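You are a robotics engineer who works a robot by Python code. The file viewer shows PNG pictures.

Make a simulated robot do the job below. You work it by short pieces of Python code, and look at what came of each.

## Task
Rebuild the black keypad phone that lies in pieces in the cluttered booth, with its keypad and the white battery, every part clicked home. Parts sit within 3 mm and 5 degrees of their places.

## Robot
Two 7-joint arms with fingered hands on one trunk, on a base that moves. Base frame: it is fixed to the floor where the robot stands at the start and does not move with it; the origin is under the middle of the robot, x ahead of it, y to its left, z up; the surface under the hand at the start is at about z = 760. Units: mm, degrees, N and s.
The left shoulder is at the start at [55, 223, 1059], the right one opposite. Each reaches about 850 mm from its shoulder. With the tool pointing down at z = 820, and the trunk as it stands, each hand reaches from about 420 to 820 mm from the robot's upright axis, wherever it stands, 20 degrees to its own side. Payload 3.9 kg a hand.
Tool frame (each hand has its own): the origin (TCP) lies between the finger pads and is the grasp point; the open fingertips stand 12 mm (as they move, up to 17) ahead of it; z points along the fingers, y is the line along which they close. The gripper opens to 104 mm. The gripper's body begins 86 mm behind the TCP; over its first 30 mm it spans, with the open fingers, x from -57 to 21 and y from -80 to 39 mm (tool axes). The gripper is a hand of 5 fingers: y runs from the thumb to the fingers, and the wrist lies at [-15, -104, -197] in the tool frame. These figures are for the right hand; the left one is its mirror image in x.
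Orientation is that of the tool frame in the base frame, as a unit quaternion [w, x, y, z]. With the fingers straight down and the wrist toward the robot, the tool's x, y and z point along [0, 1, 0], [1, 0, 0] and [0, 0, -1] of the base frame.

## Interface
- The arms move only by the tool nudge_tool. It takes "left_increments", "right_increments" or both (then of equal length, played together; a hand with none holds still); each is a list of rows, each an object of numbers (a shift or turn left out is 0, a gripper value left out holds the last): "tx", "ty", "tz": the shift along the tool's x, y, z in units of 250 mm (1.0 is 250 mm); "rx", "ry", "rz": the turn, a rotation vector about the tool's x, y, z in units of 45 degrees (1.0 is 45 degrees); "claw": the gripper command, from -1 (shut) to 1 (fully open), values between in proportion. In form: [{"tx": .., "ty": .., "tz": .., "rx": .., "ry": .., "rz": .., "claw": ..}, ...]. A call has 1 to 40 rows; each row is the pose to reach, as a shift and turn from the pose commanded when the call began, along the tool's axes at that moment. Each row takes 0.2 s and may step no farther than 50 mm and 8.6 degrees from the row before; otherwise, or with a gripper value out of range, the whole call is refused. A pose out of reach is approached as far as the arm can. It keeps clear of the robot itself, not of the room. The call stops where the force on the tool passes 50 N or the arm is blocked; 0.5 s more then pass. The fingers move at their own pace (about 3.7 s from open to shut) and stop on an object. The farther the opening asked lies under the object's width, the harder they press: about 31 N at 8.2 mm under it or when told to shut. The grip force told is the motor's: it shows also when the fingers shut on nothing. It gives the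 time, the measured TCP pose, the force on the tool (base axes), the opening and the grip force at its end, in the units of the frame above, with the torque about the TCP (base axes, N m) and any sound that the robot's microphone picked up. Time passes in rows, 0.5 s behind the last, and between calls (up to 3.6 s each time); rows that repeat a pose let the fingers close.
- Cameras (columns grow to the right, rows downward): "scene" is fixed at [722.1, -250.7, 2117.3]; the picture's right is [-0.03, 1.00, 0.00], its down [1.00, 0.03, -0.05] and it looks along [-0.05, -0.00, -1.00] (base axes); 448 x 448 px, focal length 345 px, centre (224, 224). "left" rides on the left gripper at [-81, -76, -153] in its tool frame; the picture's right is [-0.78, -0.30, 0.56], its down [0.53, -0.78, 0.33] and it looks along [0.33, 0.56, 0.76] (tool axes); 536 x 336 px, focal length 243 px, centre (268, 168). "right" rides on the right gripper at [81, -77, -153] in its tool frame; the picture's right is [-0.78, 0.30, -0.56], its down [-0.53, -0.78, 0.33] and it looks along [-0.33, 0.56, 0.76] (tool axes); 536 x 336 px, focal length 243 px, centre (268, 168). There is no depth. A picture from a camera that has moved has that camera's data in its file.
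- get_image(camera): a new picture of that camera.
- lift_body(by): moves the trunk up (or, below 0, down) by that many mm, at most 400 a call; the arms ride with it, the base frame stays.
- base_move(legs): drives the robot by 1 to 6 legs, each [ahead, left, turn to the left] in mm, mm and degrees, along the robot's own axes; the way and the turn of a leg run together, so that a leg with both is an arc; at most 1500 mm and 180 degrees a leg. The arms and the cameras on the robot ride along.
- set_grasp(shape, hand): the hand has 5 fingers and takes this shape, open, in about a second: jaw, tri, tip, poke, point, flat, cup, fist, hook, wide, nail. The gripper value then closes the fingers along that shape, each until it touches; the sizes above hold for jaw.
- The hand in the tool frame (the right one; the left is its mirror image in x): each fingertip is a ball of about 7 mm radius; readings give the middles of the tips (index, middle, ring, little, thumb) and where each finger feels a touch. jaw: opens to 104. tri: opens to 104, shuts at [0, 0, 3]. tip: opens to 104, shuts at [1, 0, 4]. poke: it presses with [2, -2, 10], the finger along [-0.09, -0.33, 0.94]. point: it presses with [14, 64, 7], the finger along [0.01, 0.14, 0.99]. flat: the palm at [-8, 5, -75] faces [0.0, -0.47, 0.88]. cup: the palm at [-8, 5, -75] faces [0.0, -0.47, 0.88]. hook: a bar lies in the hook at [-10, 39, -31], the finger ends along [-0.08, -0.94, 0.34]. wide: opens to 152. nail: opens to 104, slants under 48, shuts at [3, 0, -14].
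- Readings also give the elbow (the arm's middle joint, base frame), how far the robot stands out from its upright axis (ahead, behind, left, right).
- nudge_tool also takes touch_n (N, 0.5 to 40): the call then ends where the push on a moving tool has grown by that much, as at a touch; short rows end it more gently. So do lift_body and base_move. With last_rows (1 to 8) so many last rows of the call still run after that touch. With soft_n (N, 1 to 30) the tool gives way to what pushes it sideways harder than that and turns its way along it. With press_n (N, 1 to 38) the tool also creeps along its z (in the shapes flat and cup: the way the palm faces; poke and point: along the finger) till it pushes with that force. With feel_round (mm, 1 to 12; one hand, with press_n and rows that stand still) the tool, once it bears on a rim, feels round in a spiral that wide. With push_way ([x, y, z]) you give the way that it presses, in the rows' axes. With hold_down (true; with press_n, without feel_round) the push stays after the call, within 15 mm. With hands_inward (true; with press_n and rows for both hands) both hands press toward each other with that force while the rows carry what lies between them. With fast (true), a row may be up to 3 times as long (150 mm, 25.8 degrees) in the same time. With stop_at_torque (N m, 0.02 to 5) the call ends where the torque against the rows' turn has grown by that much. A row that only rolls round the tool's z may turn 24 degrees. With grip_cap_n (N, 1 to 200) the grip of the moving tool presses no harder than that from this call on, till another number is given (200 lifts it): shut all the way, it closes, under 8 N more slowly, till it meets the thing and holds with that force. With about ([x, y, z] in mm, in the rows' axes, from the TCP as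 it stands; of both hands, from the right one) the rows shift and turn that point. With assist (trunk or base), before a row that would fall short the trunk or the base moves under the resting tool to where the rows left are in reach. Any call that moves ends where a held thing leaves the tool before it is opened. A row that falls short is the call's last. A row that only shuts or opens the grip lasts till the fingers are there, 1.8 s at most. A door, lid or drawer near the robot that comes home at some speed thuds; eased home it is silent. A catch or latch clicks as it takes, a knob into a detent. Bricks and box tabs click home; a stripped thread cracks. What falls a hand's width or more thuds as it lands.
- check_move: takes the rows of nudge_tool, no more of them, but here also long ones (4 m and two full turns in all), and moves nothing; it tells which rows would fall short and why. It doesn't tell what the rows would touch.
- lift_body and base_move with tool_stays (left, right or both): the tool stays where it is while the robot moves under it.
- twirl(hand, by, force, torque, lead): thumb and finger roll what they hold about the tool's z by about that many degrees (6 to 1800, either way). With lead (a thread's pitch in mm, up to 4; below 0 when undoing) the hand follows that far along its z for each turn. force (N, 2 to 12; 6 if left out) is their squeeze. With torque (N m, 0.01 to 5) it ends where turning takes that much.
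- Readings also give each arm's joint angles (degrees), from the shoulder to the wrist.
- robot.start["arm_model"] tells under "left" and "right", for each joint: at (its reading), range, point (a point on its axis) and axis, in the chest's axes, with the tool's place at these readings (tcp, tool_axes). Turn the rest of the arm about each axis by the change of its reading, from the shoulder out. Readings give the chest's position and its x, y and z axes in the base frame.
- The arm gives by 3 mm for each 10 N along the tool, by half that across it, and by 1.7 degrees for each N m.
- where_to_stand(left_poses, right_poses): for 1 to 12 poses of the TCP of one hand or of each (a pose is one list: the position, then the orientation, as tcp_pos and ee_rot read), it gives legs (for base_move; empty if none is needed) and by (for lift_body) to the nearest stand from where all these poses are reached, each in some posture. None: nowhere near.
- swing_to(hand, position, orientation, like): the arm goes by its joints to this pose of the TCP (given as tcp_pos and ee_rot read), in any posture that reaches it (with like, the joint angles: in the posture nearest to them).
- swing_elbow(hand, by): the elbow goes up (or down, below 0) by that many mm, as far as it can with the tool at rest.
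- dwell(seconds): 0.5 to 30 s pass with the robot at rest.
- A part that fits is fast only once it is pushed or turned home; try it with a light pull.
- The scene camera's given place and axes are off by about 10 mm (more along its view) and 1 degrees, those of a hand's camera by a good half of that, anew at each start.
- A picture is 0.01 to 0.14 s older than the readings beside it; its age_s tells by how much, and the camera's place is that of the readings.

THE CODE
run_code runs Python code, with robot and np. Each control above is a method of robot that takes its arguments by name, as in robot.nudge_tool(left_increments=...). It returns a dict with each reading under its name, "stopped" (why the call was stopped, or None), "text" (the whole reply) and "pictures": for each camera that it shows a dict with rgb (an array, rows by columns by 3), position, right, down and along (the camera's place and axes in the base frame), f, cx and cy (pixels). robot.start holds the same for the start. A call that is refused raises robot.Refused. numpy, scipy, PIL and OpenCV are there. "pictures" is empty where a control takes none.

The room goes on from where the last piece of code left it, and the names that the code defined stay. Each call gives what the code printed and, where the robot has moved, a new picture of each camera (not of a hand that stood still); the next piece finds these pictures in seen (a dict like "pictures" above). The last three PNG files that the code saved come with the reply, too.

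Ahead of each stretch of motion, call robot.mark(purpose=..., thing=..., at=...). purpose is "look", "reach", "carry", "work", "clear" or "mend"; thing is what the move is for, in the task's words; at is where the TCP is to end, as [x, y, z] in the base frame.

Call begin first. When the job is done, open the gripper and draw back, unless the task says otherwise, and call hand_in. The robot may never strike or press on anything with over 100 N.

Request:
begin()

```text
The code runs in /workdir/runs/start0.
clock: 0.0
left_tcp_pos: [538.1, 194.0, 1058.0]
left_ee_rot: [-0.001, 0.707, 0.707, -0.001]
left_ft_force: [-0.6, 0.8, -0.8]
left_moment: [0.01, 0.01, -0.01]
left_finger_gap: 103.4
left_grip_force: 0.0
left_shape: jaw
left_fingertips: [[-5.8, 58.1, 2.9], [11.6, 59.0, 4.1], [28.0, 60.2, 0.2], [42.4, 57.4, -18.7], [0.3, -58.7, 2.1]]
left_joint angles: [91.0, 33.5, -39.1, 102.8, 55.9, -115.3, 44.7]
left_elbow: [334.3, 391.8, 1037.5]
right_tcp_pos: [465.9, -244.2, 1067.3]
right_ee_rot: [-0.001, 0.707, 0.707, -0.001]
right_ft_force: [0.9, -0.4, -1.1]
right_moment: [-0.01, 0.04, 0.0]
right_finger_gap: 103.9
right_grip_force: 0.1
right_shape: jaw
right_fingertips: [[6.0, 57.2, 2.4], [-10.7, 59.0, 3.9], [-27.6, 58.8, 0.1], [-42.2, 57.6, -19.5], [-0.2, -59.4, 2.2]]
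right_joint angles: [94.8, 49.5, -40.7, 115.7, -107.8, 113.9, -128.9]
right_elbow: [278.7, -462.9, 1056.5]
trunk travel left (down, up): [-183.0, 209.0]
robot x, y, heading: [-2.6, 0.9, -0.1]
stands out: [613.0, 421.0, 472.0, 544.0]
chest position: [18.9, 0.2, 1065.0]
chest axes: [[0.9876, 0.0001, -0.1572], [0.0, 1.0, 0.0004], [0.1572, -0.0004, 0.9876]]
at 0 s; pictures: scene, right, left
```

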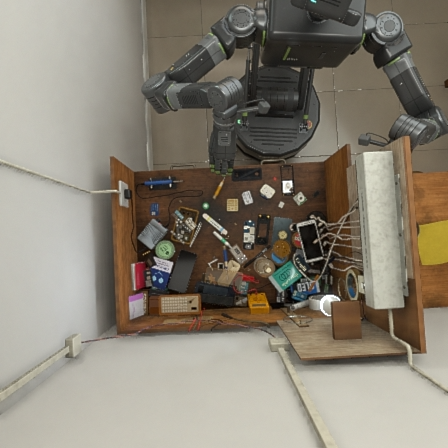

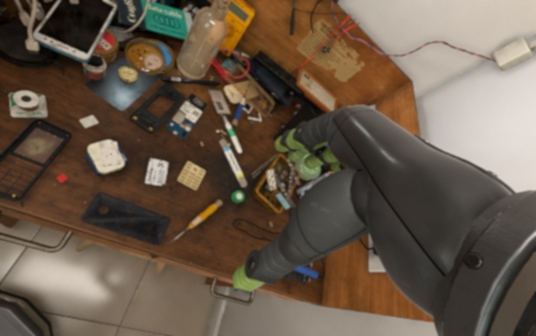

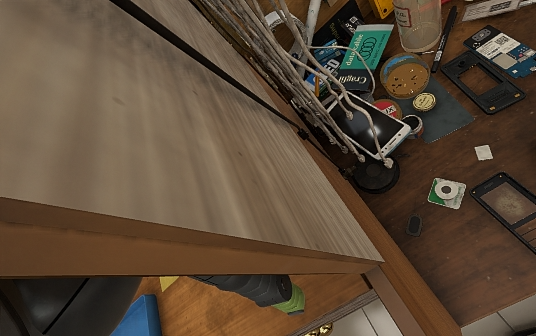

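```python
from PIL import Image
import cv2, json
print(robot.start.keys())
P=robot.start['pictures']
for k,v in P.items():
    print(k,{a:(b if a!='rgb' else b.shape) for a,b in v.items()})
def save(pic,name,box=None,s=3):
    im=Image.fromarray(pic['rgb'] if isinstance(pic,dict) else pic)
    if box: im=im.crop(box)
    im=im.resize((int(im.width*s),int(im.height*s)),Image.BICUBIC); im.save(name)
save(P['scene'],'a.png',(110,130,370,340),5)
save(P['right'],'b.png',(0,30,300,270),4.5)
save(P['left'],'c.png',(336,0,536,280),4)
print(robot.start['arm_model'])
```

```text
dict_keys(['stopped', 'text', 'clock', 'left_tcp_pos', 'left_ee_rot', 'left_ft_force', 'left_moment', 'left_finger_gap', 'left_grip_force', 'left_shape', 'left_fingertips', 'left_joint angles', 'left_elbow', 'right_tcp_pos', 'right_ee_rot', 'right_ft_force', 'right_moment', 'right_finger_gap', 'right_grip_force', 'right_shape', 'right_fingertips', 'right_joint angles', 'right_elbow', 'trunk travel left (down, up)', 'robot x, y, heading', 'stands out', 'chest position', 'chest axes', 'pictures', 'arm_model'])
scene {'position': array([ 722.1, -250.7, 2117.3]), 'right': array([-0.0261,  0.9997,  0.    ]), 'down': array([ 0.9983,  0.0261, -0.053 ]), 'along': array([-0.053 , -0.0014, -0.9986]), 'f': 345.2, 'cx': 224.0, 'cy': 224.0, 'age_s': 0.028, 'rgb': (448, 448, 3)}
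right {'position': array([ 388.9, -162.5, 1220.5]), 'right': array([ 0.2954, -0.7767,  0.5563]), 'down': array([-0.7773, -0.534 , -0.3328]), 'along': array([ 0.5555, -0.334 , -0.7615]), 'f': 243.3, 'cx': 268.0, 'cy': 168.0, 'age_s': 0.043, 'rgb': (336, 536, 3)}
left {'position': array([ 458.5,  114.3, 1211.6]), 'right': array([-0.2966, -0.7767, -0.5557]), 'down': array([-0.7783,  0.5337, -0.3307]), 'along': array([ 0.5534,  0.3345, -0.7628]), 'f': 243.3, 'cx': 268.0, 'cy': 168.0, 'age_s': 0.044, 'rgb': (336, 536, 3)}
{'left': {'at': [91.05, 33.5, -39.08, 102.82, 55.93, -115.31, 44.67], 'range': [[-66.0, 170.0], [-23.0, 147.0], [-147.0, 147.0], [2.0, 144.0], [-164.0, 164.0], [-115.0, 115.0], [-172.0, 172.0]], 'point': [[37.7, 153.9, 0.3], [37.7, 223.4, 0.3], [119.7, 277.7, 1.9], [317.5, 393.7, 21.4], [348.7, 340.7, 98.8], [377.2, 210.2, 255.1], [416.8, 210.2, 216.9]], 'axis': [[-0.0001, -1.0, 0.0004], [-0.0203, 0.0004, 0.9998], [-0.8338, -0.5518, -0.0167], [0.4411, -0.6476, -0.6214], [-0.1387, 0.6348, -0.7601], [-0.4873, -0.7119, -0.5057], [-0.7201, 0.0001, 0.6939]], 'slides': [False, False, False, False, False, False, False], 'tcp': [511.4, 195.1, 76.8], 'tool_axes': [[-0.0007, 1.0, -0.0008], [0.9875, 0.0008, 0.1575], [0.1575, -0.0007, -0.9875]]}, 'right': {'at': [94.83, 49.5, -40.74, 115.66, -107.8, 113.91, -128.94], 'range': [[-66.0, 170.0], [-23.0, 147.0], [-147.0, 147.0], [2.0, 144.0], [-164.0, 164.0], [-115.0, 115.0], [-172.0, 172.0]], 'point': [[37.7, -153.2, 0.4], [37.7, -222.7, 0.5], [101.3, -297.4, 6.0], [258.2, -463.3, 34.9], [283.9, -404.5, 110.0], [305.8, -258.1, 252.8], [345.4, -258.2, 214.6]], 'axis': [[-0.0001, -1.0, 0.0004], [0.0863, -0.0004, -0.9963], [0.647, -0.7604, 0.0563], [-0.6304, -0.4918, 0.6006], [0.1065, 0.7116, 0.6945], [-0.5395, 0.6281, -0.5608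], [0.7204, -0.0005, -0.6936]], 'slides': [False, False, False, False, False, False, False], 'tcp': [440.1, -243.3, 74.5], 'tool_axes': [[0.0, 1.0, -0.0007], [0.9875, 0.0001, 0.1579], [0.1579, -0.0007, -0.9875]]}}
at 0 s; pictures: a.png, b.png, c.png
```

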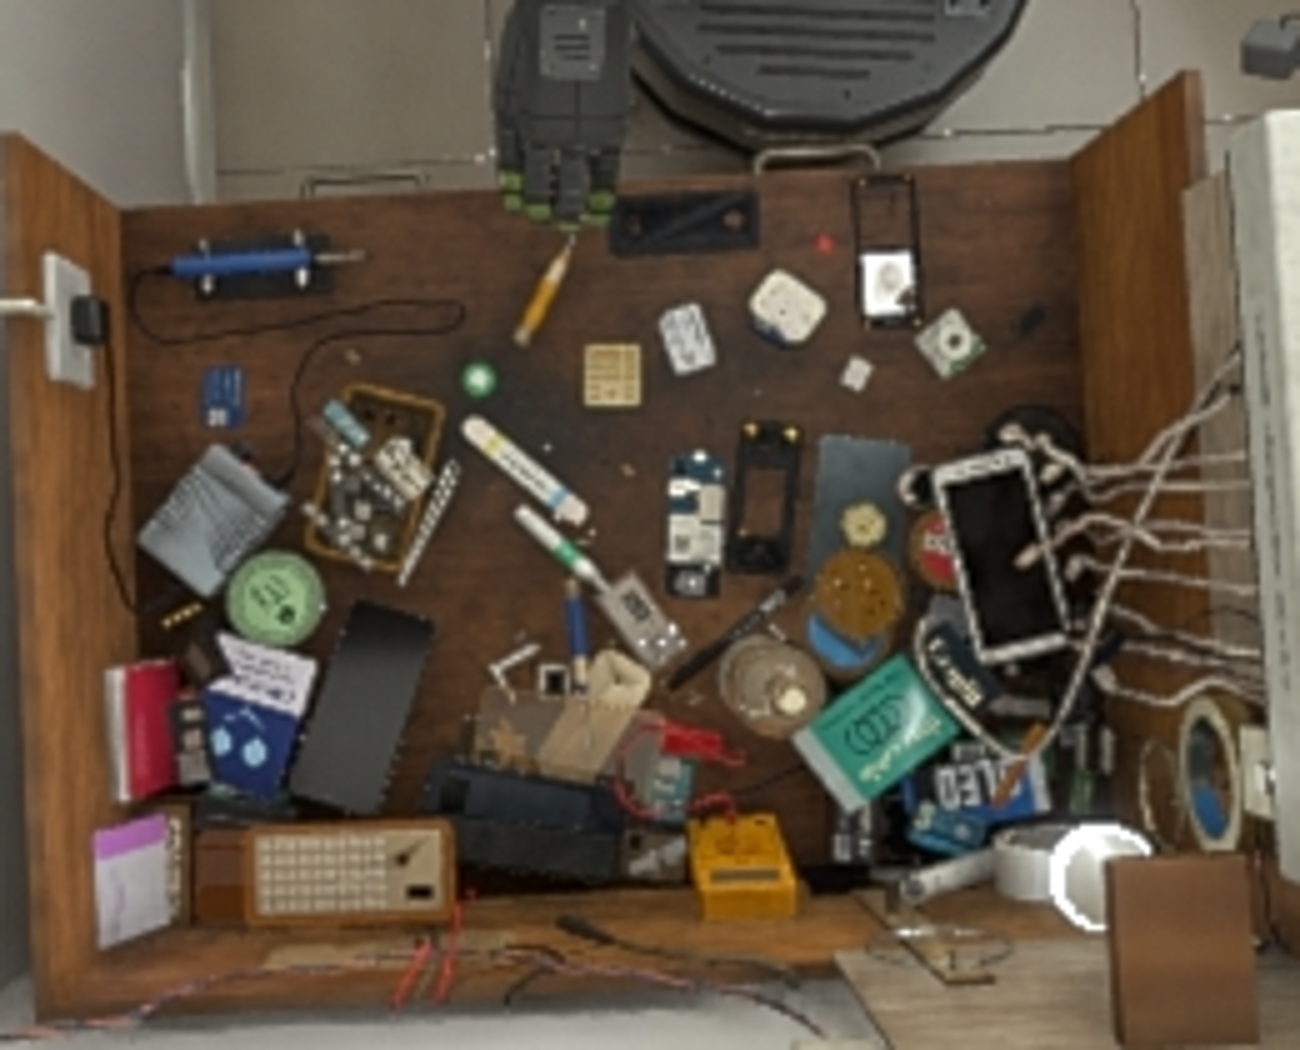

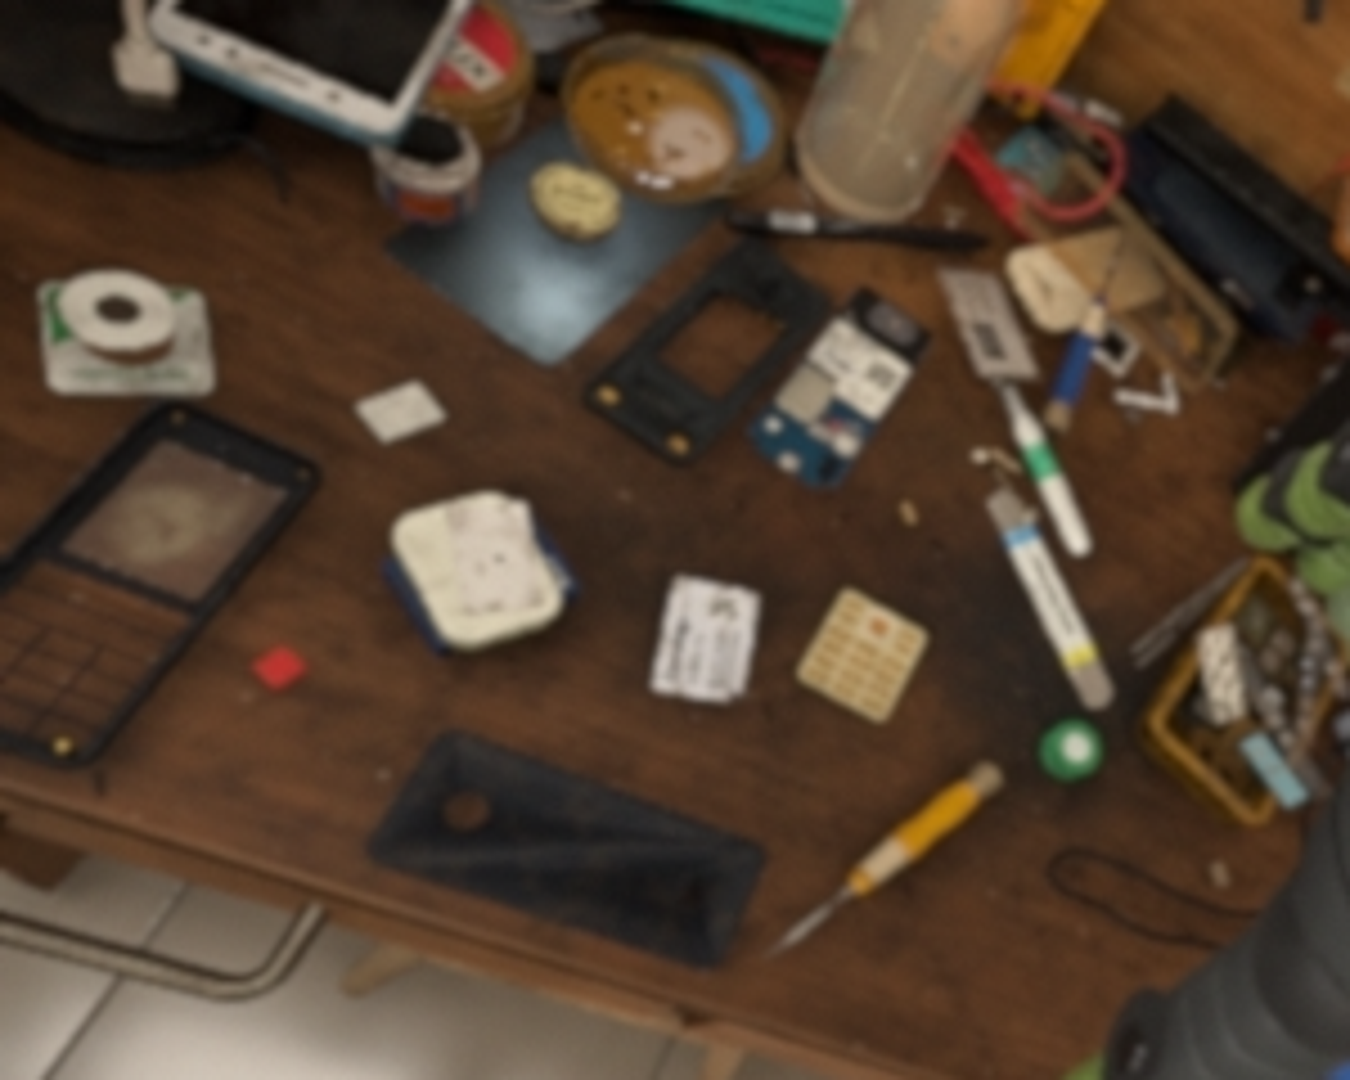

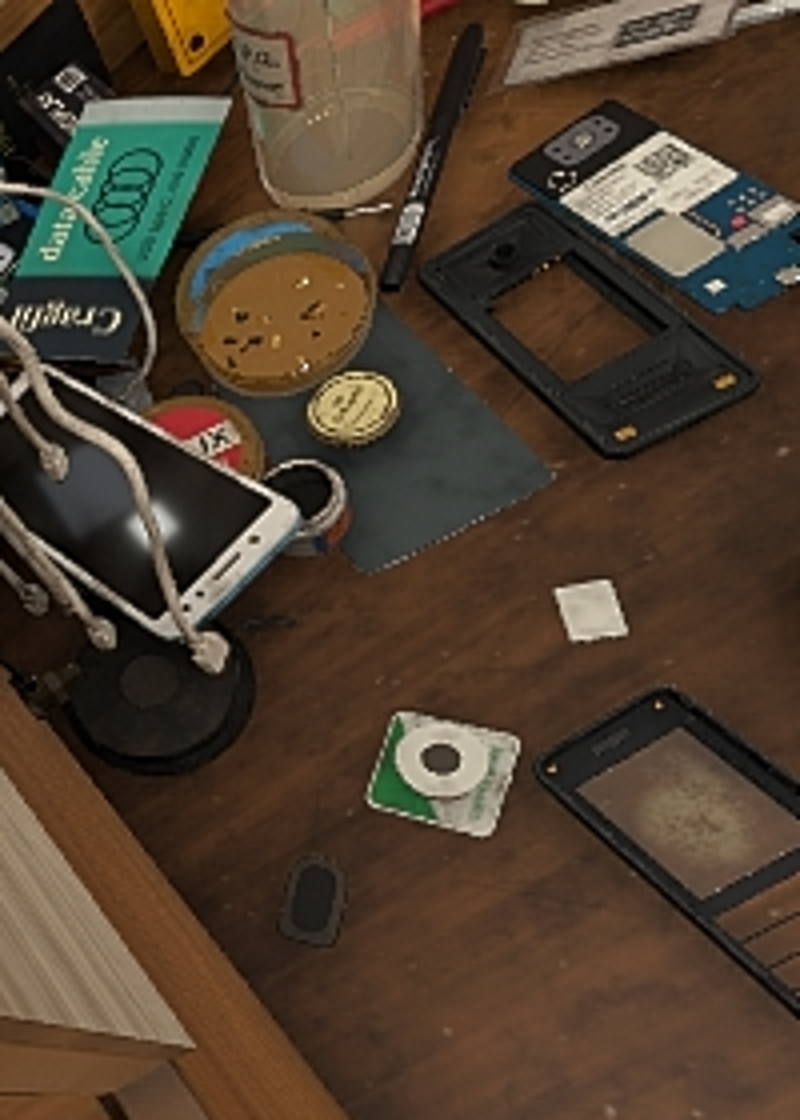

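```python
from PIL import ImageDraw
from scipy.spatial.transform import Rotation as Rot
def proj(pic,p):
    p=np.asarray(p,float); d=p-pic['position']
    z=d@pic['along']
    return np.stack([pic['cx']+pic['f']*(d@pic['right'])/z, pic['cy']+pic['f']*(d@pic['down'])/z],-1)
def ray(pic,u,v):
    d=pic['along']+pic['right']*(u-pic['cx'])/pic['f']+pic['down']*(v-pic['cy'])/pic['f']
    return d/np.linalg.norm(d)
def back(pic,u,v,z):
    d=ray(pic,u,v); t=(z-pic['position'][2])/d[2]
    return pic['position']+t*d
def ortho(pic,x0,x1,y0,y1,z,s=4,grid=20,gam=1.0,name=None):
    # picture up = +x, picture left = +y
    xs=x1-(np.arange(int((x1-x0)*s))+.5)/s; ys=y1-(np.arange(int((y1-y0)*s))+.5)/s
    X,Y=np.meshgrid(xs,ys,indexing='ij')
    uv=proj(pic,np.stack([X,Y,np.full_like(X,z)],-1)).astype(np.float32)-0.5
    im=cv2.remap(pic['rgb'],uv[...,0],uv[...,1],cv2.INTER_CUBIC)
    im=(255*(im/255.)**gam).astype(np.uint8)
    im=Image.fromarray(im); d=ImageDraw.Draw(im,'RGBA')
    if grid:
        for x in range(int(np.ceil(x0/grid))*grid,int(x1)+1,grid):
            d.line([(0,(x1-x)*s),(im.width,(x1-x)*s)],fill=(0,255,255,50)); d.text((2,(x1-x)*s),str(x),fill=(255,255,0))
        for y in range(int(np.ceil(y0/grid))*grid,int(y1)+1,grid):
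            d.line([((y1-y)*s,0),((y1-y)*s,im.height)],fill=(0,255,255,50)); d.text(((y1-y)*s+2,2),str(y),fill=(255,255,0))
    if name: im.save(name)
    return im
ortho(P['scene'],400,760,-300,80,762,3,gam=.7,name='a.png')
ortho(P['right'],400,760,-300,80,762,3,gam=.7,name='b.png')
ortho(P['left'],400,760,-300,80,762,3,gam=.7,name='c.png')
```

```text
at 0 s; pictures: a.png, b.png, c.png
```

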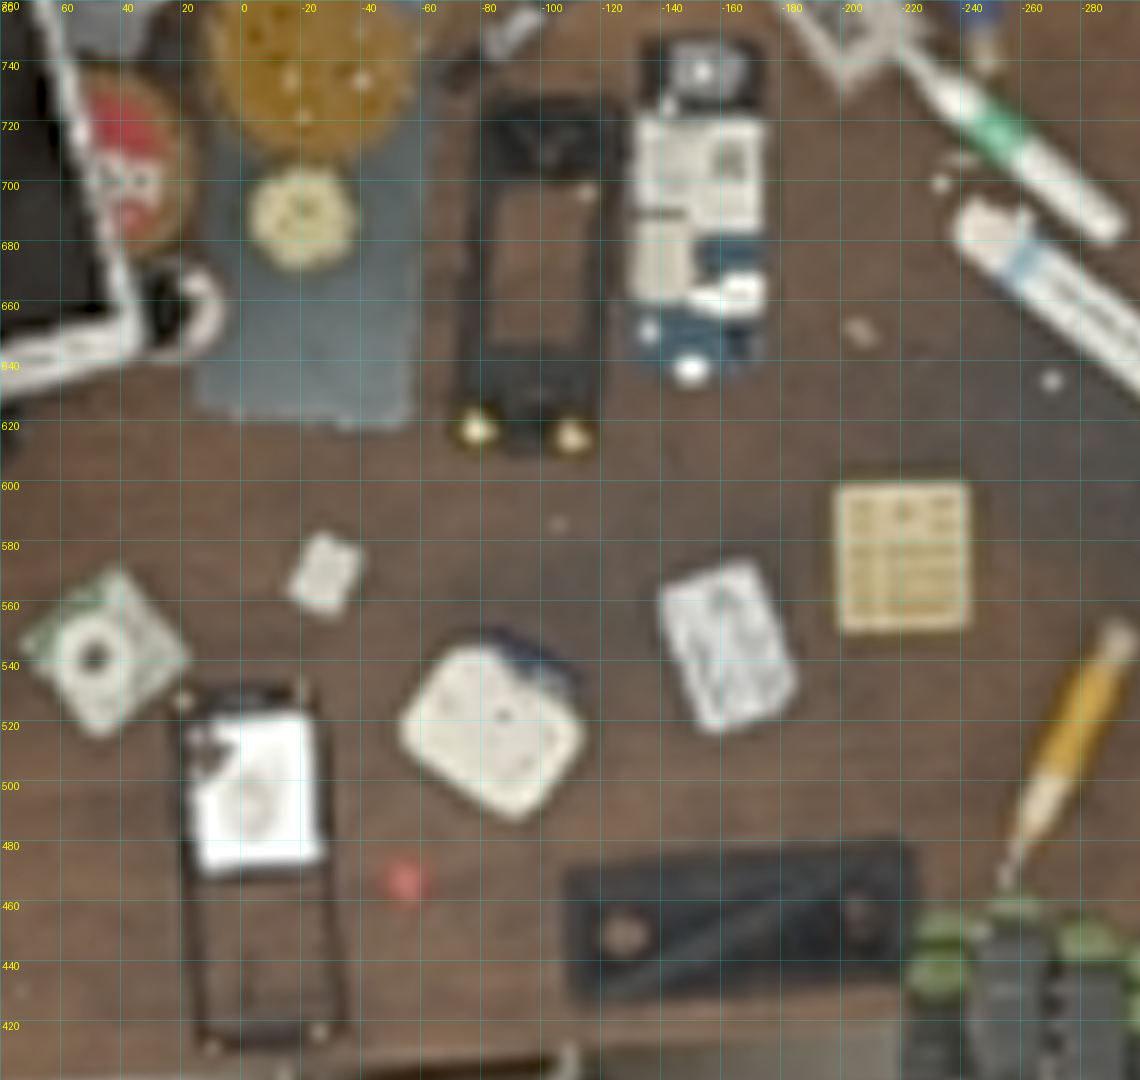

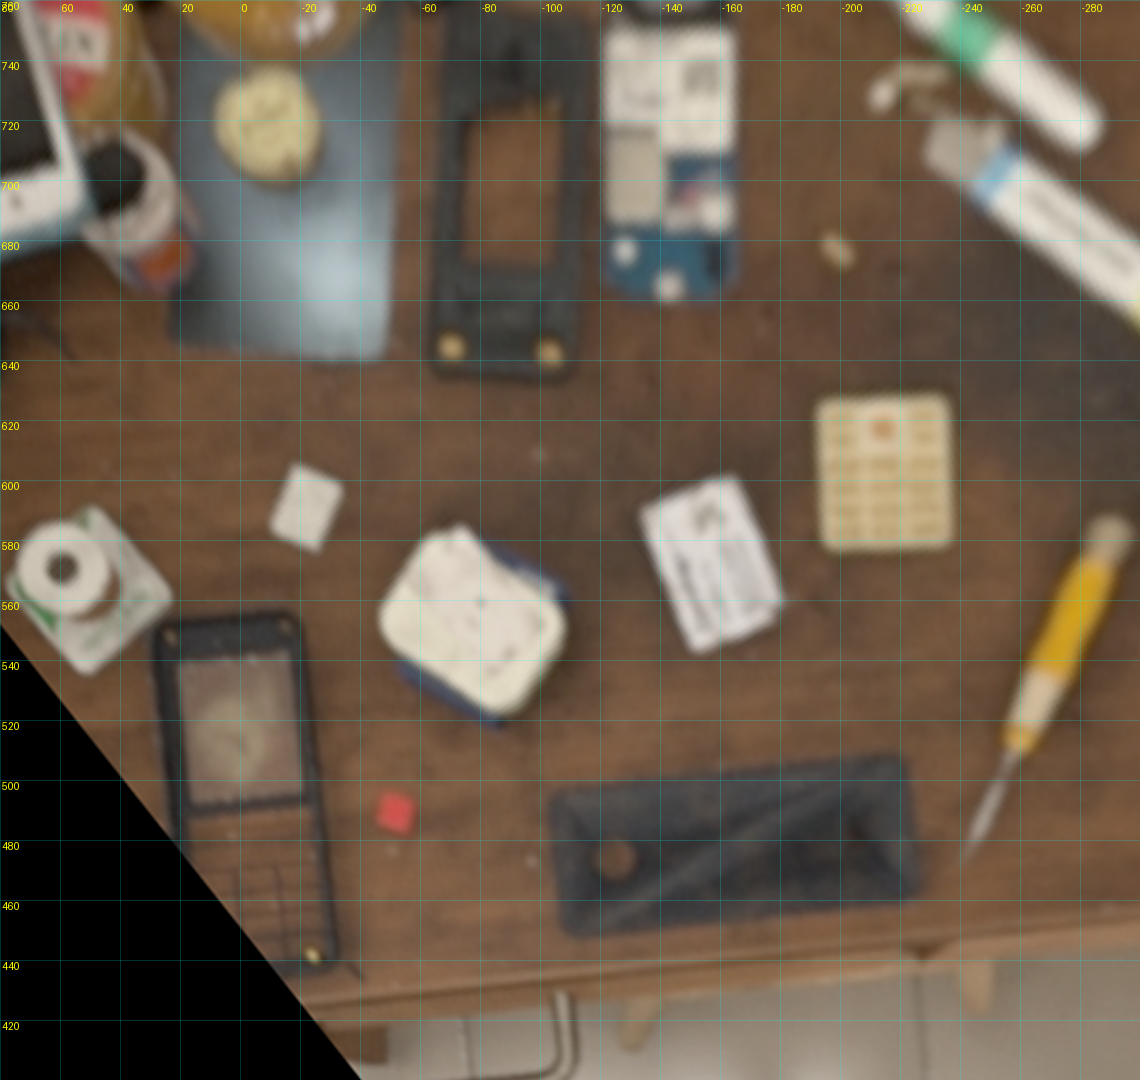

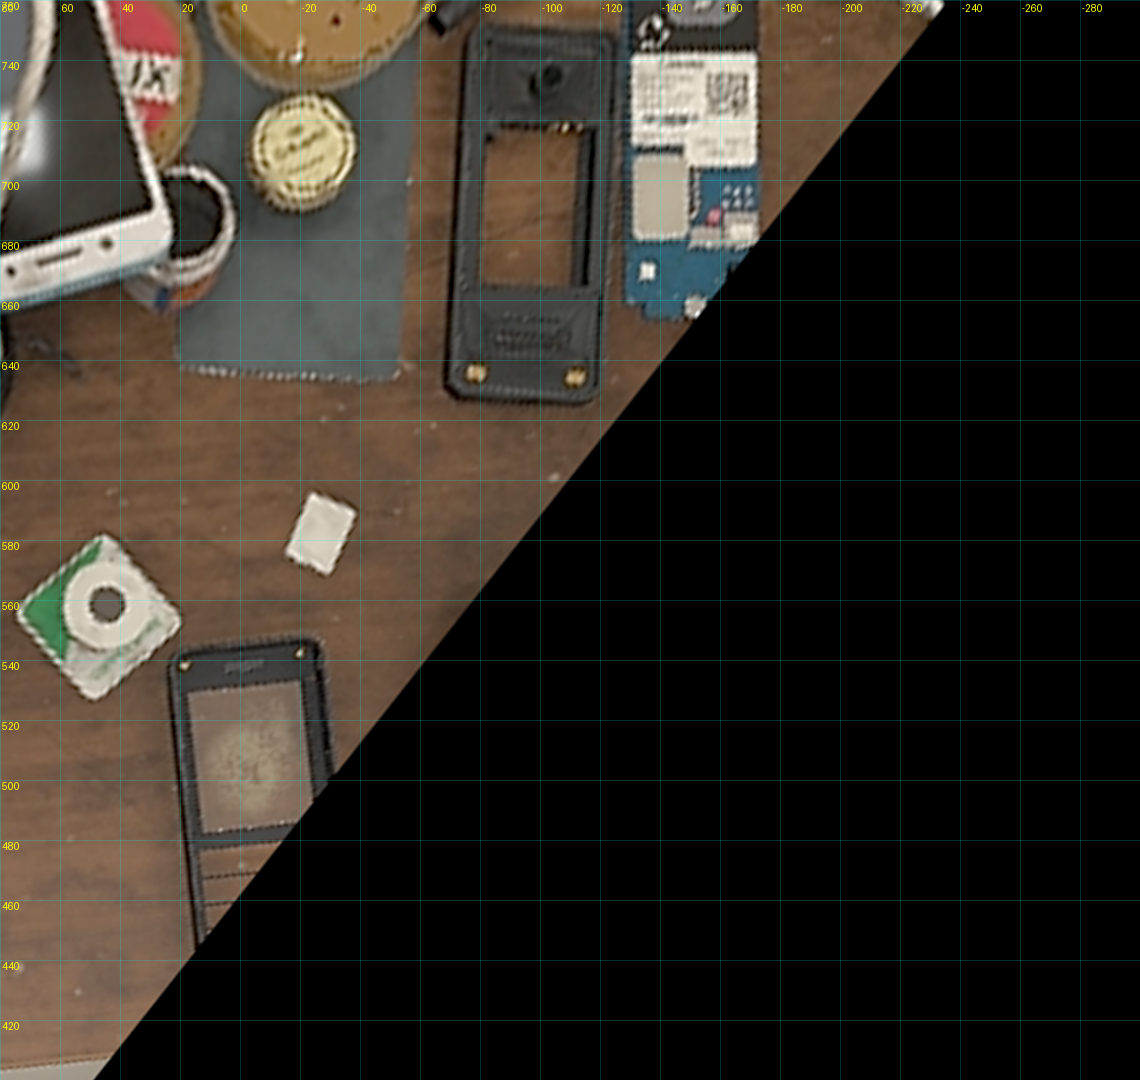

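```python
import time
def stack(cam,n=6):
    ims=[]
    for i in range(n):
        r=robot.get_image(camera=cam); p=r['pictures'][cam]; ims.append(p['rgb'].astype(np.float32))
    q=dict(p); q['f32']=np.mean(ims,0); q['rgb']=np.clip(q['f32']+.5,0,255).astype(np.uint8); q['sd']=np.std(ims,0).mean()
    return q,r
t=time.time()
R0,r=stack('right',8); print(time.time()-t,R0['sd']); print(r.keys()); print(r['text'])
L0,_=stack('left',4); S0,_=stack('scene',8); print(L0['sd'],S0['sd'])
def q2R(q): return Rot.from_quat([q[1],q[2],q[3],q[0]]).as_matrix()
def R2q(R):
    q=Rot.from_matrix(R).as_quat(); return [q[3],q[0],q[1],q[2]]
RD=np.array([[0,1,0],[1,0,0],[0,0,-1.]]).T
def yawR(a): return Rot.from_euler('z',a,degrees=True).as_matrix()@RD
st=robot.start
def row(p0,R0_,p,R,claw=None):
    t=R0_.T@(np.asarray(p,float)-p0)/250; rv=np.degrees(Rot.from_matrix(R0_.T@R).as_rotvec())/45
    d=dict(tx=t[0],ty=t[1],tz=t[2],rx=rv[0],ry=rv[1],rz=rv[2])
    if claw is not None: d['claw']=claw
    return {k:float(v) for k,v in d.items()}
p0=np.array(st['right_tcp_pos']); Rr=q2R(st['right_ee_rot'])
def chk(ps):
    r=robot.check_move(right_increments=[row(p0,Rr,p[:3],yawR(p[3])) for p in ps]); print(r['text'])
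chk([(595,-215,880,90),(595,-215,770,91),(595,-215,830,91),(460,-6,830,95),(460,-6,772,95),(460,-6,830,95),(710,-148,830,89),(710,-148,770,89),(475,-165,830,140),(475,-165,830,179),(475,-165,770,179)])
save(S0,'a.png',(200,40,448,380),4)
save(R0,'b.png',None,2.5)
```

```text
2.163621664047241 2.9457855
dict_keys(['stopped', 'text', 'taken', 'pictures'])
taken
3.1963105 0.7077963
right hand would fall short: row 1, 2, 3, 4, 5, 6, 7, 8, 9, 10, 11 (row 1: joint 7 at its end (1 is at the shoulder); short by 131.0 mm and 52.0 degrees; another posture of the arm reaches the last pose; with assist the robot looks for a place from which the rows are in reach)
right fingertips at the last pose, as now bent (base frame): [[416.0, -170.0, 768.0], [416.0, -153.0, 767.0], [416.0, -136.0, 771.0], [418.0, -121.0, 790.0], [533.0, -166.0, 770.0]]
at 0 s; pictures: scene, a.png, b.png
```

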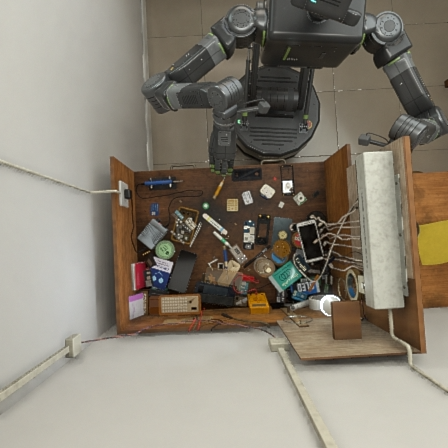

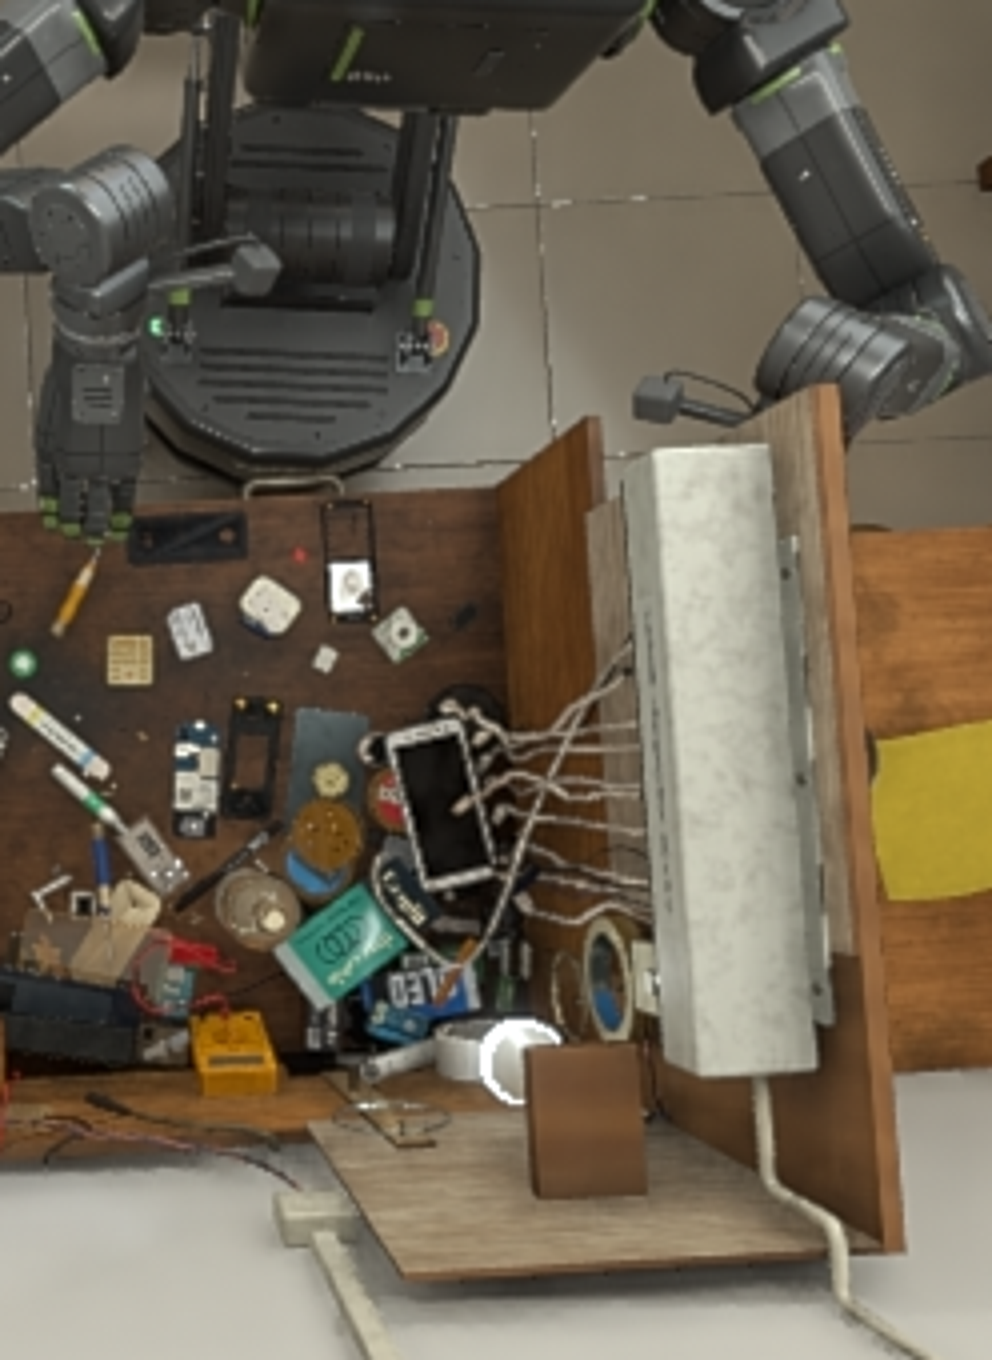

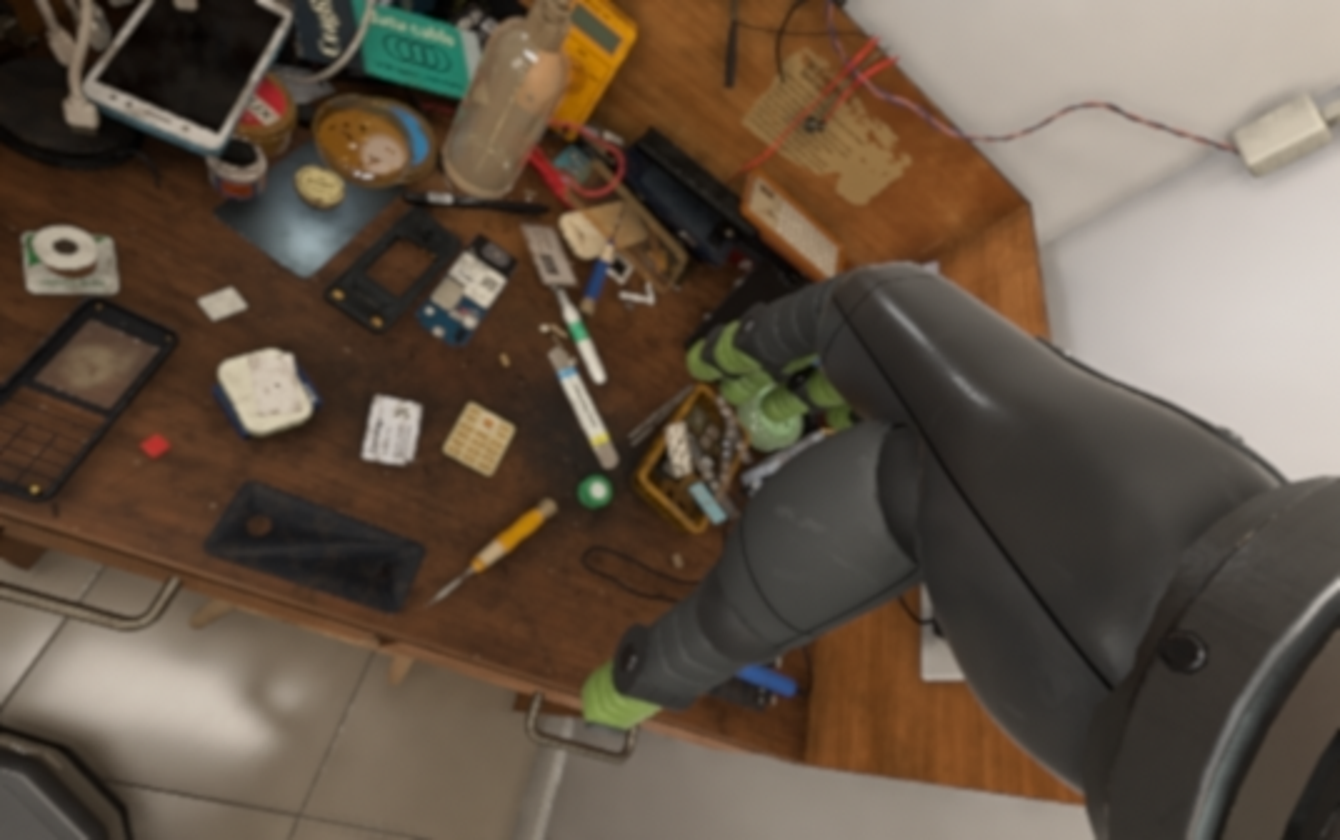

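```python
from scipy.optimize import least_squares
AM=robot.start['arm_model']['right']
CP=np.array(st['chest position']); CA=np.array(st['chest axes']).T
def fk(q,CP_=None,CA_=None):
    cp=CP if CP_ is None else CP_; ca=CA if CA_ is None else CA_
    R=np.eye(3); t=np.zeros(3); pts=[]
    for i in range(7):
        a=np.array(AM['axis'][i]); a/=np.linalg.norm(a); c=np.array(AM['point'][i])
        pts.append(cp+ca@(R@c+t))
        Ri=Rot.from_rotvec(a*np.radians(q[i]-AM['at'][i])).as_matrix()
        t=R@(c-Ri@c)+t; R=R@Ri
    return cp+ca@(R@np.array(AM['tcp'])+t), ca@R@np.array(AM['tool_axes']).T, np.array(pts)
print(fk(AM['at']))
lo,hi=np.array(AM['range']).T
def ik(p,R,q0,w=0.02):
    def f(q):
        a,b,_=fk(q); return np.r_[a-p,3*np.degrees(Rot.from_matrix(R.T@b).as_rotvec()),w*(q-q0)]
    s=least_squares(f,np.clip(q0,lo+1e-3,hi-1e-3),bounds=(lo,hi)); return s.x,np.linalg.norm(s.fun[:6])
np.set_printoptions(precision=1,suppress=True,linewidth=160)
rng=np.random.default_rng(0)
for p,a in [((595,-215,770),0),((595,-215,770),90),((490,-5,770),5),((490,-5,770),95),((710,-148,770),90),((475,-165,770),185),((490,-5,770),-85)]:
    print(p,a)
    for q0 in [np.array(AM['at']),np.array([70,40,-40,90,72,-90,51.]),np.array([70,40,-40,90,-108,90,150.])]:
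        q,e=ik(np.array(p,float),yawR(a),q0); print('   ',q,round(e,1),fk(q)[2][3],fk(q)[2][5])
```

```text
(array([ 465.25416, -243.08579, 1069.29516]), array([[-1.10040000e-04,  1.00007688e+00,  7.07040000e-04],
       [ 1.00000028e+00,  1.35590000e-04, -2.89210000e-04],
       [-2.91320000e-04,  7.07080000e-04, -1.00007716e+00]]), array([[  56.1954 , -152.99639, 1059.40732],
       [  56.21112, -222.49643, 1059.47828],
       [ 119.88708, -297.19227, 1054.88228],
       [ 279.3846 , -463.08814, 1058.69288],
       [ 316.57164, -404.31561, 1128.84512],
       [ 360.64824, -257.97054, 1266.49028],
       [ 393.75216, -258.0513 , 1222.5388 ]]))
(595, -215, 770) 0
    [  65.1   43.2  -59.2   98.  -140.2   73.3 -131.7] 0.0 [ 270.1 -434.3  928.6] [ 490.5 -229.9  967.3]
    [ 61.9  41.7 -54.4  98.   38.1 -75.2  45.8] 0.0 [ 267.2 -428.2  915. ] [ 490.5 -230.1  967.2]
    [  39.9    5.4    4.1   96.5 -164.    90.4  172. ] 34.9 [ 241.2 -254.9  790.3] [ 491.5 -275.1  959.9]
(595, -215, 770) 90
    [ 120.4   40.  -147.    98.7 -120.7    0.4 -172. ] 98.7 [ 302.5 -424.6 1138.3] [ 474.7 -281.7  933.9]
    [ 68.   29.2 -39.7  58.4  84.9 -91.2 -73.2] 0.0 [ 314.6 -371.3  922.4] [ 609.9 -319.5  967.2]
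    [ 67.6  28.7 -38.2  58.3 -96.3  91.9 106.7] 0.0 [ 314.8 -369.   920.2] [ 610.1 -319.5  967.3]
(490, -5, 770) 5
    [  68.3   20.6  -73.3  110.1 -151.7   93.3 -108.3] 0.0 [ 328.9 -319.8  904.9] [387.2 -29.  967.3]
    [ 64.8  19.5 -69.4 110.1  25.7 -94.9  68.4] 0.0 [ 321.  -314.3  888.6] [387.2 -29.1 967.2]
    [  25.2  -10.5   -7.8  112.7 -164.    90.5  172. ] 84.1 [ 165.6 -160.   756.3] [ 409.2 -139.8  935.5]
(490, -5, 770) 95
    [ 122.2   11.8 -147.    90.7 -164.   -26.7 -105.2] 16.1 [ 359.5 -278.4 1171.5] [ 505.2 -120.4  957.8]
    [ 63.1  20.7 -53.1  88.1  79.4 -80.4 -42.5] 0.0 [ 316.4 -323.1  886.5] [ 514.  -107.9  967.2]
    [  60.8   18.9  -49.3   88.1 -103.3   83.3  136.8] 0.0 [ 312.1 -314.2  875.5] [ 514.1 -107.7  967.3]
(710, -148, 770) 90
    [  91.1    7.  -147.     5.9 -164.   -75.4 -104.1] 41.9 [ 377.3 -251.4  998.2] [ 674.6 -282.3  947.8]
    [ 88.2   4.7 -40.6   7.4  77.6 -78.8 -94.2] 27.2 [ 380.8 -236.6 1013.3] [ 680.7 -249.3  971. ]
    [  88.1    4.7  -38.8    7.3 -104.1   78.9   85.8] 27.3 [ 380.8 -236.6 1013.3] [ 680.7 -249.3  971. ]
(475, -165, 770) 185
    [ 84.2  24.9 -81.8  71.1 -77.7 115.   45.7] 0.0 [ 352.4 -342.6  984.9] [ 577.8 -140.9  967.2]
    [  98.9    2.1 -147.    29.8  152.2 -115.   172. ] 79.8 [ 383.9 -223.5 1042.3] [ 658.8 -161.3  930.7]
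    [ 84.2  24.9 -81.7  71.1 -77.7 115.   45.7] 0.0 [ 352.3 -342.7  984.8] [ 577.8 -140.9  967.2]
(490, -5, 770) -85
    [  92.9   -2.6  -99.2   73.7 -105.2  115.   -19.5] 0.0 [ 380.4 -187.7 1021.8] [466.   97.8 967.2]
    [  92.9   -2.6  -99.2   73.8   74.9 -115.   160.6] 0.0 [ 380.4 -187.9 1021.9] [465.9  97.7 967.3]
    [  33.   -23.   -30.2   89.8  -49.8 -115.    91.3] 57.5 [193.5 -85.3 794.8] [415.8  62.8 938. ]
at 0 s; pictures: none, as the robot has not moved
```

```python
def pose(p,a): return [float(x) for x in p]+[float(x) for x in R2q(yawR(a))]
ps=[pose((595,-215,770),91),pose((460,-6,772),95),pose((490,-4,850),95),pose((705,-150,770),89),pose((690,-95,770),86),pose((690,-95,830),86),pose((565,-160,770),110),pose((472,-165,770),185),pose((472,-165,820),185)]
print(robot.where_to_stand(right_poses=ps)['text'])
for p in ps: print(p[:3],robot.where_to_stand(right_poses=[p])['text'])
qA=np.array([67.6,28.7,-38.2,58.3,-96.3,91.9,106.7])
q1,e=ik(np.array([590,-215,890.]),yawR(91),qA); print(q1,e)
q0=np.array(AM['at'])
for s in np.linspace(0,1,11):
    p,R,pts=fk(q0+(q1-q0)*s); print(round(s,1),p,p+R@[81,-77,-153],p+R@[0,-68,10],p+R@[0,74,10],pts[5])
```

```text
legs: [[150.0, 0.0, 0.0]]
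by: -100.0
[595.0, -215.0, 770.0] legs: [[75.0, 0.0, 0.0]]
by: 0.0
[460.0, -6.0, 772.0] legs: []
by: 0.0
[490.0, -4.0, 850.0] legs: []
by: 0.0
[705.0, -150.0, 770.0] legs: [[150.0, 0.0, 0.0]]
by: -100.0
[690.0, -95.0, 770.0] legs: [[150.0, 0.0, 0.0]]
by: 0.0
[690.0, -95.0, 830.0] legs: [[150.0, 0.0, 0.0]]
by: 0.0
[565.0, -160.0, 770.0] legs: [[75.0, 0.0, 0.0]]
by: 0.0
[472.0, -165.0, 770.0] legs: []
by: -100.0
[472.0, -165.0, 820.0] legs: []
by: -100.0
[ 77.9  29.7 -36.6  62.4 -92.7 102.2 115.8] 0.001876498373614235
0.0 [ 465.3 -243.1 1069.3] [ 388.1 -162.1 1222.2] [ 397.3 -243.1 1059.2] [ 539.3 -243.1 1059.3] [ 360.6 -258.  1266.5]
0.1 [ 487.1 -222.4 1066.7] [ 448.1 -174.3 1245.8] [ 423.3 -196.9 1066.7] [ 556.  -243.5 1047. ] [ 389.6 -264.7 1263.6]
0.2 [ 513.6 -208.2 1065.1] [ 505.6 -205.9 1254.4] [ 464.1 -163.6 1082. ] [ 568.4 -244.7 1029.6] [ 418.5 -271.6 1257.3]
0.3 [ 542.7 -202.1 1060.5] [ 552.2 -250.1 1243.6] [ 516.2 -149.5 1096. ] [ 575.7 -244.1 1008.3] [ 446.9 -278.7 1247.6]
0.4 [ 571.  -203.7 1049.9] [ 581.3 -297.4 1214.3] [ 572.2 -156.1 1099.5] [ 578.1 -239.8  984.9] [ 474.7 -285.7 1234.4]
0.5 [ 594.7 -210.9 1031.6] [ 589.7 -337.7 1172.3] [ 622.4 -180.3 1086.6] [ 576.8 -230.6  961.9] [ 501.3 -292.5 1217.8]
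0.6 [ 610.5 -220.2 1006. ] [ 579.  -363.  1126.5] [ 657.7 -214.6 1055.7] [ 573.9 -216.4  941. ] [ 526.6 -299.  1197.8]
0.7 [ 616.6 -227.9  975.4] [ 555.5 -368.9 1086.2] [ 671.2 -249.9 1010.8] [ 572.1 -198.3  923.2] [ 550.2 -305.  1174.6]
0.8 [ 613.3 -230.6  943.5] [ 529.3 -355.8 1058.3] [ 661.2 -277.   960.3] [ 573.3 -178.3  908.3] [ 571.6 -310.4 1148.3]
0.9 [ 603.1 -226.4  914.1] [ 511.3 -328.1 1045. ] [ 631.6 -289.   913.8] [ 578.9 -158.5  894.7] [ 590.6 -315.2 1119.1]
1.0 [ 590. -215.  890.] [ 510.4 -293.4 1043. ] [ 591.2 -283.   880. ] [ 588.7 -141.   880. ] [ 606.9 -319.2 1087.3]
at 0 s; pictures: scene
```

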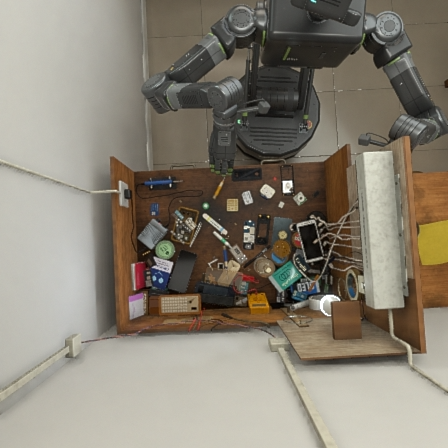

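```python
CP0=CP.copy()
for dx in (80,100):
    CP=CP0+[dx,0,0]; print('dx',dx)
    for p,a in [((590,-215,890),91),((595,-215,770),91),((460,-6,772),95),((460,-6,850),95),((705,-150,770),89),((690,-95,770),86),((565,-160,770),110),((472,-165,770),185),((472,-165,830),170)]:
        q,e=ik(np.array(p,float),yawR(a),qA); print(p,a,q,round(e,1),fk(q)[2][3])
CP=CP0.copy()
print('base front',[back(S0,278,161,z) for z in (100,200,300)])
print('handle',[back(S0,273,159,z) for z in (680,720)], back(R0,40,251,700))
print('wall top',[back(S0,408,137,z) for z in (1300,1400,1500)])
print('low wall',[back(S0,349,144,z) for z in (950,1000,1050)],back(S0,324,162,760))
print(robot.check_move(left_increments=[dict(ty=-90/250)])['text'])
save(L0,'a.png',None,2.5)
```

```text
dx 80
(590, -215, 890) 91 [ 67.3  40.  -32.8  88.  -86.1 100.8 128.8] 0.0 [ 364.8 -424.6  938.6]
(595, -215, 770) 91 [ 55.3  39.1 -34.9  84.3 -92.5  90.7 117.7] 0.0 [ 336.6 -420.4  890.9]
(460, -6, 772) 95 [  47.9   22.8  -45.4  114.1 -110.7   88.1  151. ] 0.0 [ 340.7 -336.   829.2]
(460, -6, 850) 95 [  58.3   21.7  -43.5  116.5 -102.7   93.7  159.8] 0.0 [ 380.4 -330.6  868.8]
(705, -150, 770) 89 [ 72.4  19.2 -41.   48.9 -99.6  88.1 108. ] 0.0 [ 423.7 -317.6  933. ]
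(690, -95, 770) 86 [  69.2   17.2  -42.    58.4 -102.6   84.4  119.6] 0.0 [ 418.7 -306.5  915.1]
(565, -160, 770) 110 [ 57.9  33.4 -40.2  86.  -90.3  97.3 109.7] 0.0 [ 357.9 -392.2  886.9]
(472, -165, 770) 185 [ 75.3  33.4 -73.5  95.  -77.3 115.   61.4] 0.0 [ 398.6 -386.9  950.7]
(472, -165, 830) 170 [ 77.   36.2 -65.3  97.5 -69.2 115.   78.1] 0.0 [ 394.4 -401.5  964.5]
dx 100
(590, -215, 890) 91 [ 65.   42.4 -31.9  93.3 -84.5  99.9 131.3] 0.0 [ 372.3 -435.8  934.8]
(595, -215, 770) 91 [ 52.4  41.6 -34.   89.8 -91.6  89.9 120. ] 0.0 [ 341.9 -431.6  887.7]
(460, -6, 772) 95 [  45.9   23.3  -45.5  118.2 -112.    88.7  153.4] 0.0 [ 351.9 -339.   823.1]
(460, -6, 850) 95 [  56.9   22.1  -43.5  120.7 -103.3   94.1  162.8] 0.0 [ 395.3 -332.8  863.5]
(705, -150, 770) 89 [ 68.8  22.3 -40.4  58.  -99.2  88.4 112.5] 0.0 [ 430.2 -334.9  917.9]
(690, -95, 770) 86 [  66.1   19.7  -41.6   66.2 -102.8   84.8  123.5] 0.0 [ 427.2 -320.6  902.5]
(565, -160, 770) 110 [ 55.5  35.7 -39.8  91.4 -89.5  96.4 112.3] 0.0 [ 365.6 -403.2  882.8]
(472, -165, 770) 185 [ 72.9  34.9 -71.7  99.9 -77.2 115.   64.8] 0.0 [ 410.2 -394.2  942.4]
(472, -165, 830) 170 [ 74.3  37.5 -62.7 102.5 -68.9 115.   81.6] 0.0 [ 406.2 -407.6  954.9]
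base front [array([234. ,  55.7, 100. ]), array([258.2,  40.5, 200. ]), array([282.4,  25.4, 300. ])]
handle [array([366.4, -53.6, 680. ]), array([376.3, -59.1, 720. ])] [393.9 -83.6 700. ]
wall top [array([ 457.9,  184.7, 1300. ]), array([ 490.2,  131.4, 1400. ]), array([ 522.5,   78.2, 1500. ])]
low wall [array([374.4, 168.9, 950. ]), array([ 389.3,  150.9, 1000. ]), array([ 404.2,  133. , 1050. ])] [392.9 138.4 760. ]
every row is in reach
left fingertips at the last pose, as now bent (base frame): [[503.0, 189.0, 1057.0], [504.0, 206.0, 1056.0], [505.0, 223.0, 1060.0], [502.0, 238.0, 1079.0], [386.0, 195.0, 1058.0]]
at 0 s; pictures: scene, a.png
```

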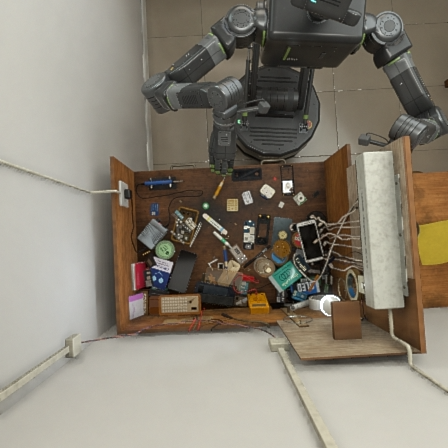

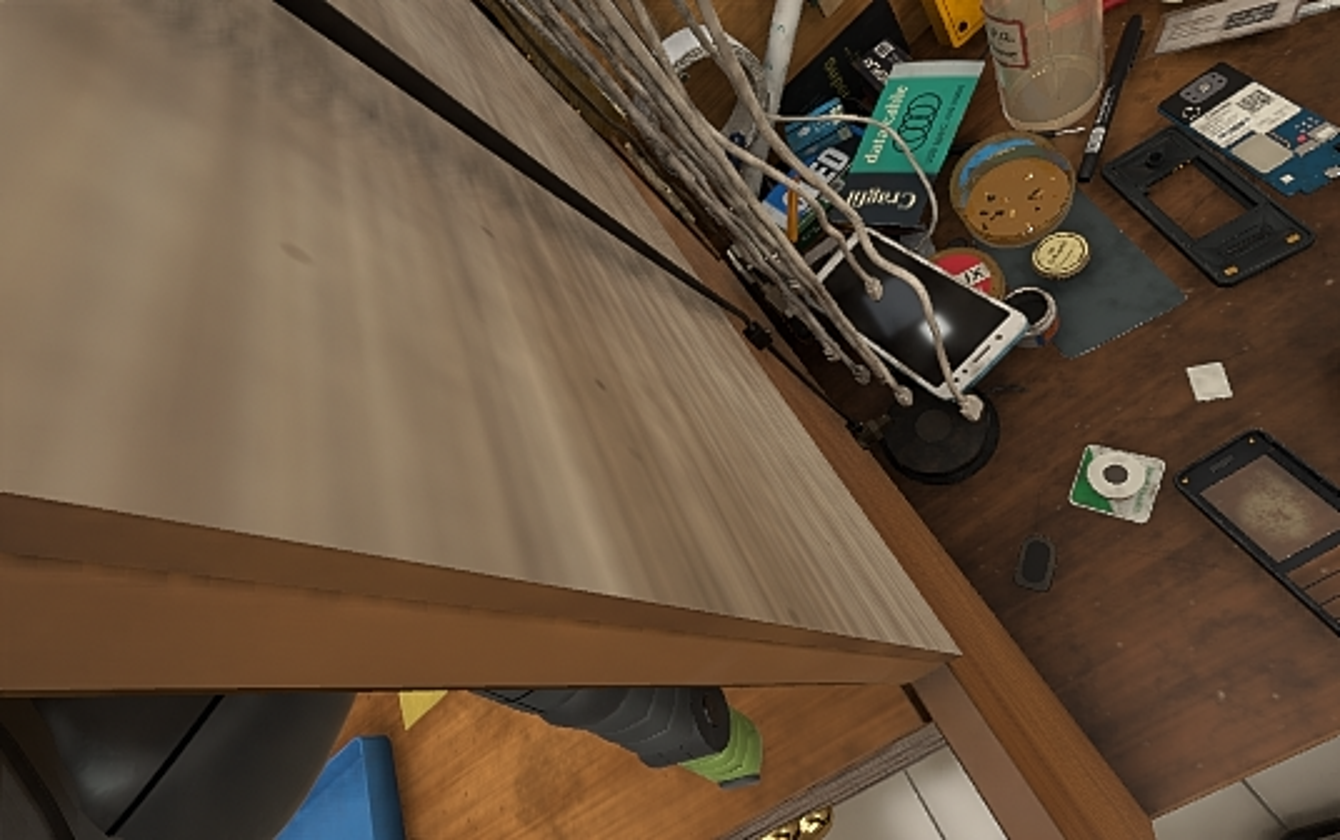

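```python
for d in (120,140,160,170): print(d,robot.check_move(left_increments=[dict(ty=-d/250)])['text'].split('\n')[0])
for d in (60,80,90):
    L=dict(L0); L['position']=L0['position']-[d,0,0]
    print(d,proj(L,[[428,-37,765],[424,14,765],[546,-26,765],[542,24,765]]))
```

```text
120 every row is in reach
140 every row is in reach
160 every row is in reach
170 every row is in reach
60 [[551.4 202.9]
 [509.2 224.3]
 [471.1 140.8]
 [440.1 160.4]]
80 [[537.  189.8]
 [496.9 211. ]
 [461.6 131.8]
 [431.7 151.2]]
90 [[530.2 183.5]
 [491.  204.7]
 [457.  127.4]
 [427.7 146.7]]
at 0 s; pictures: scene
```

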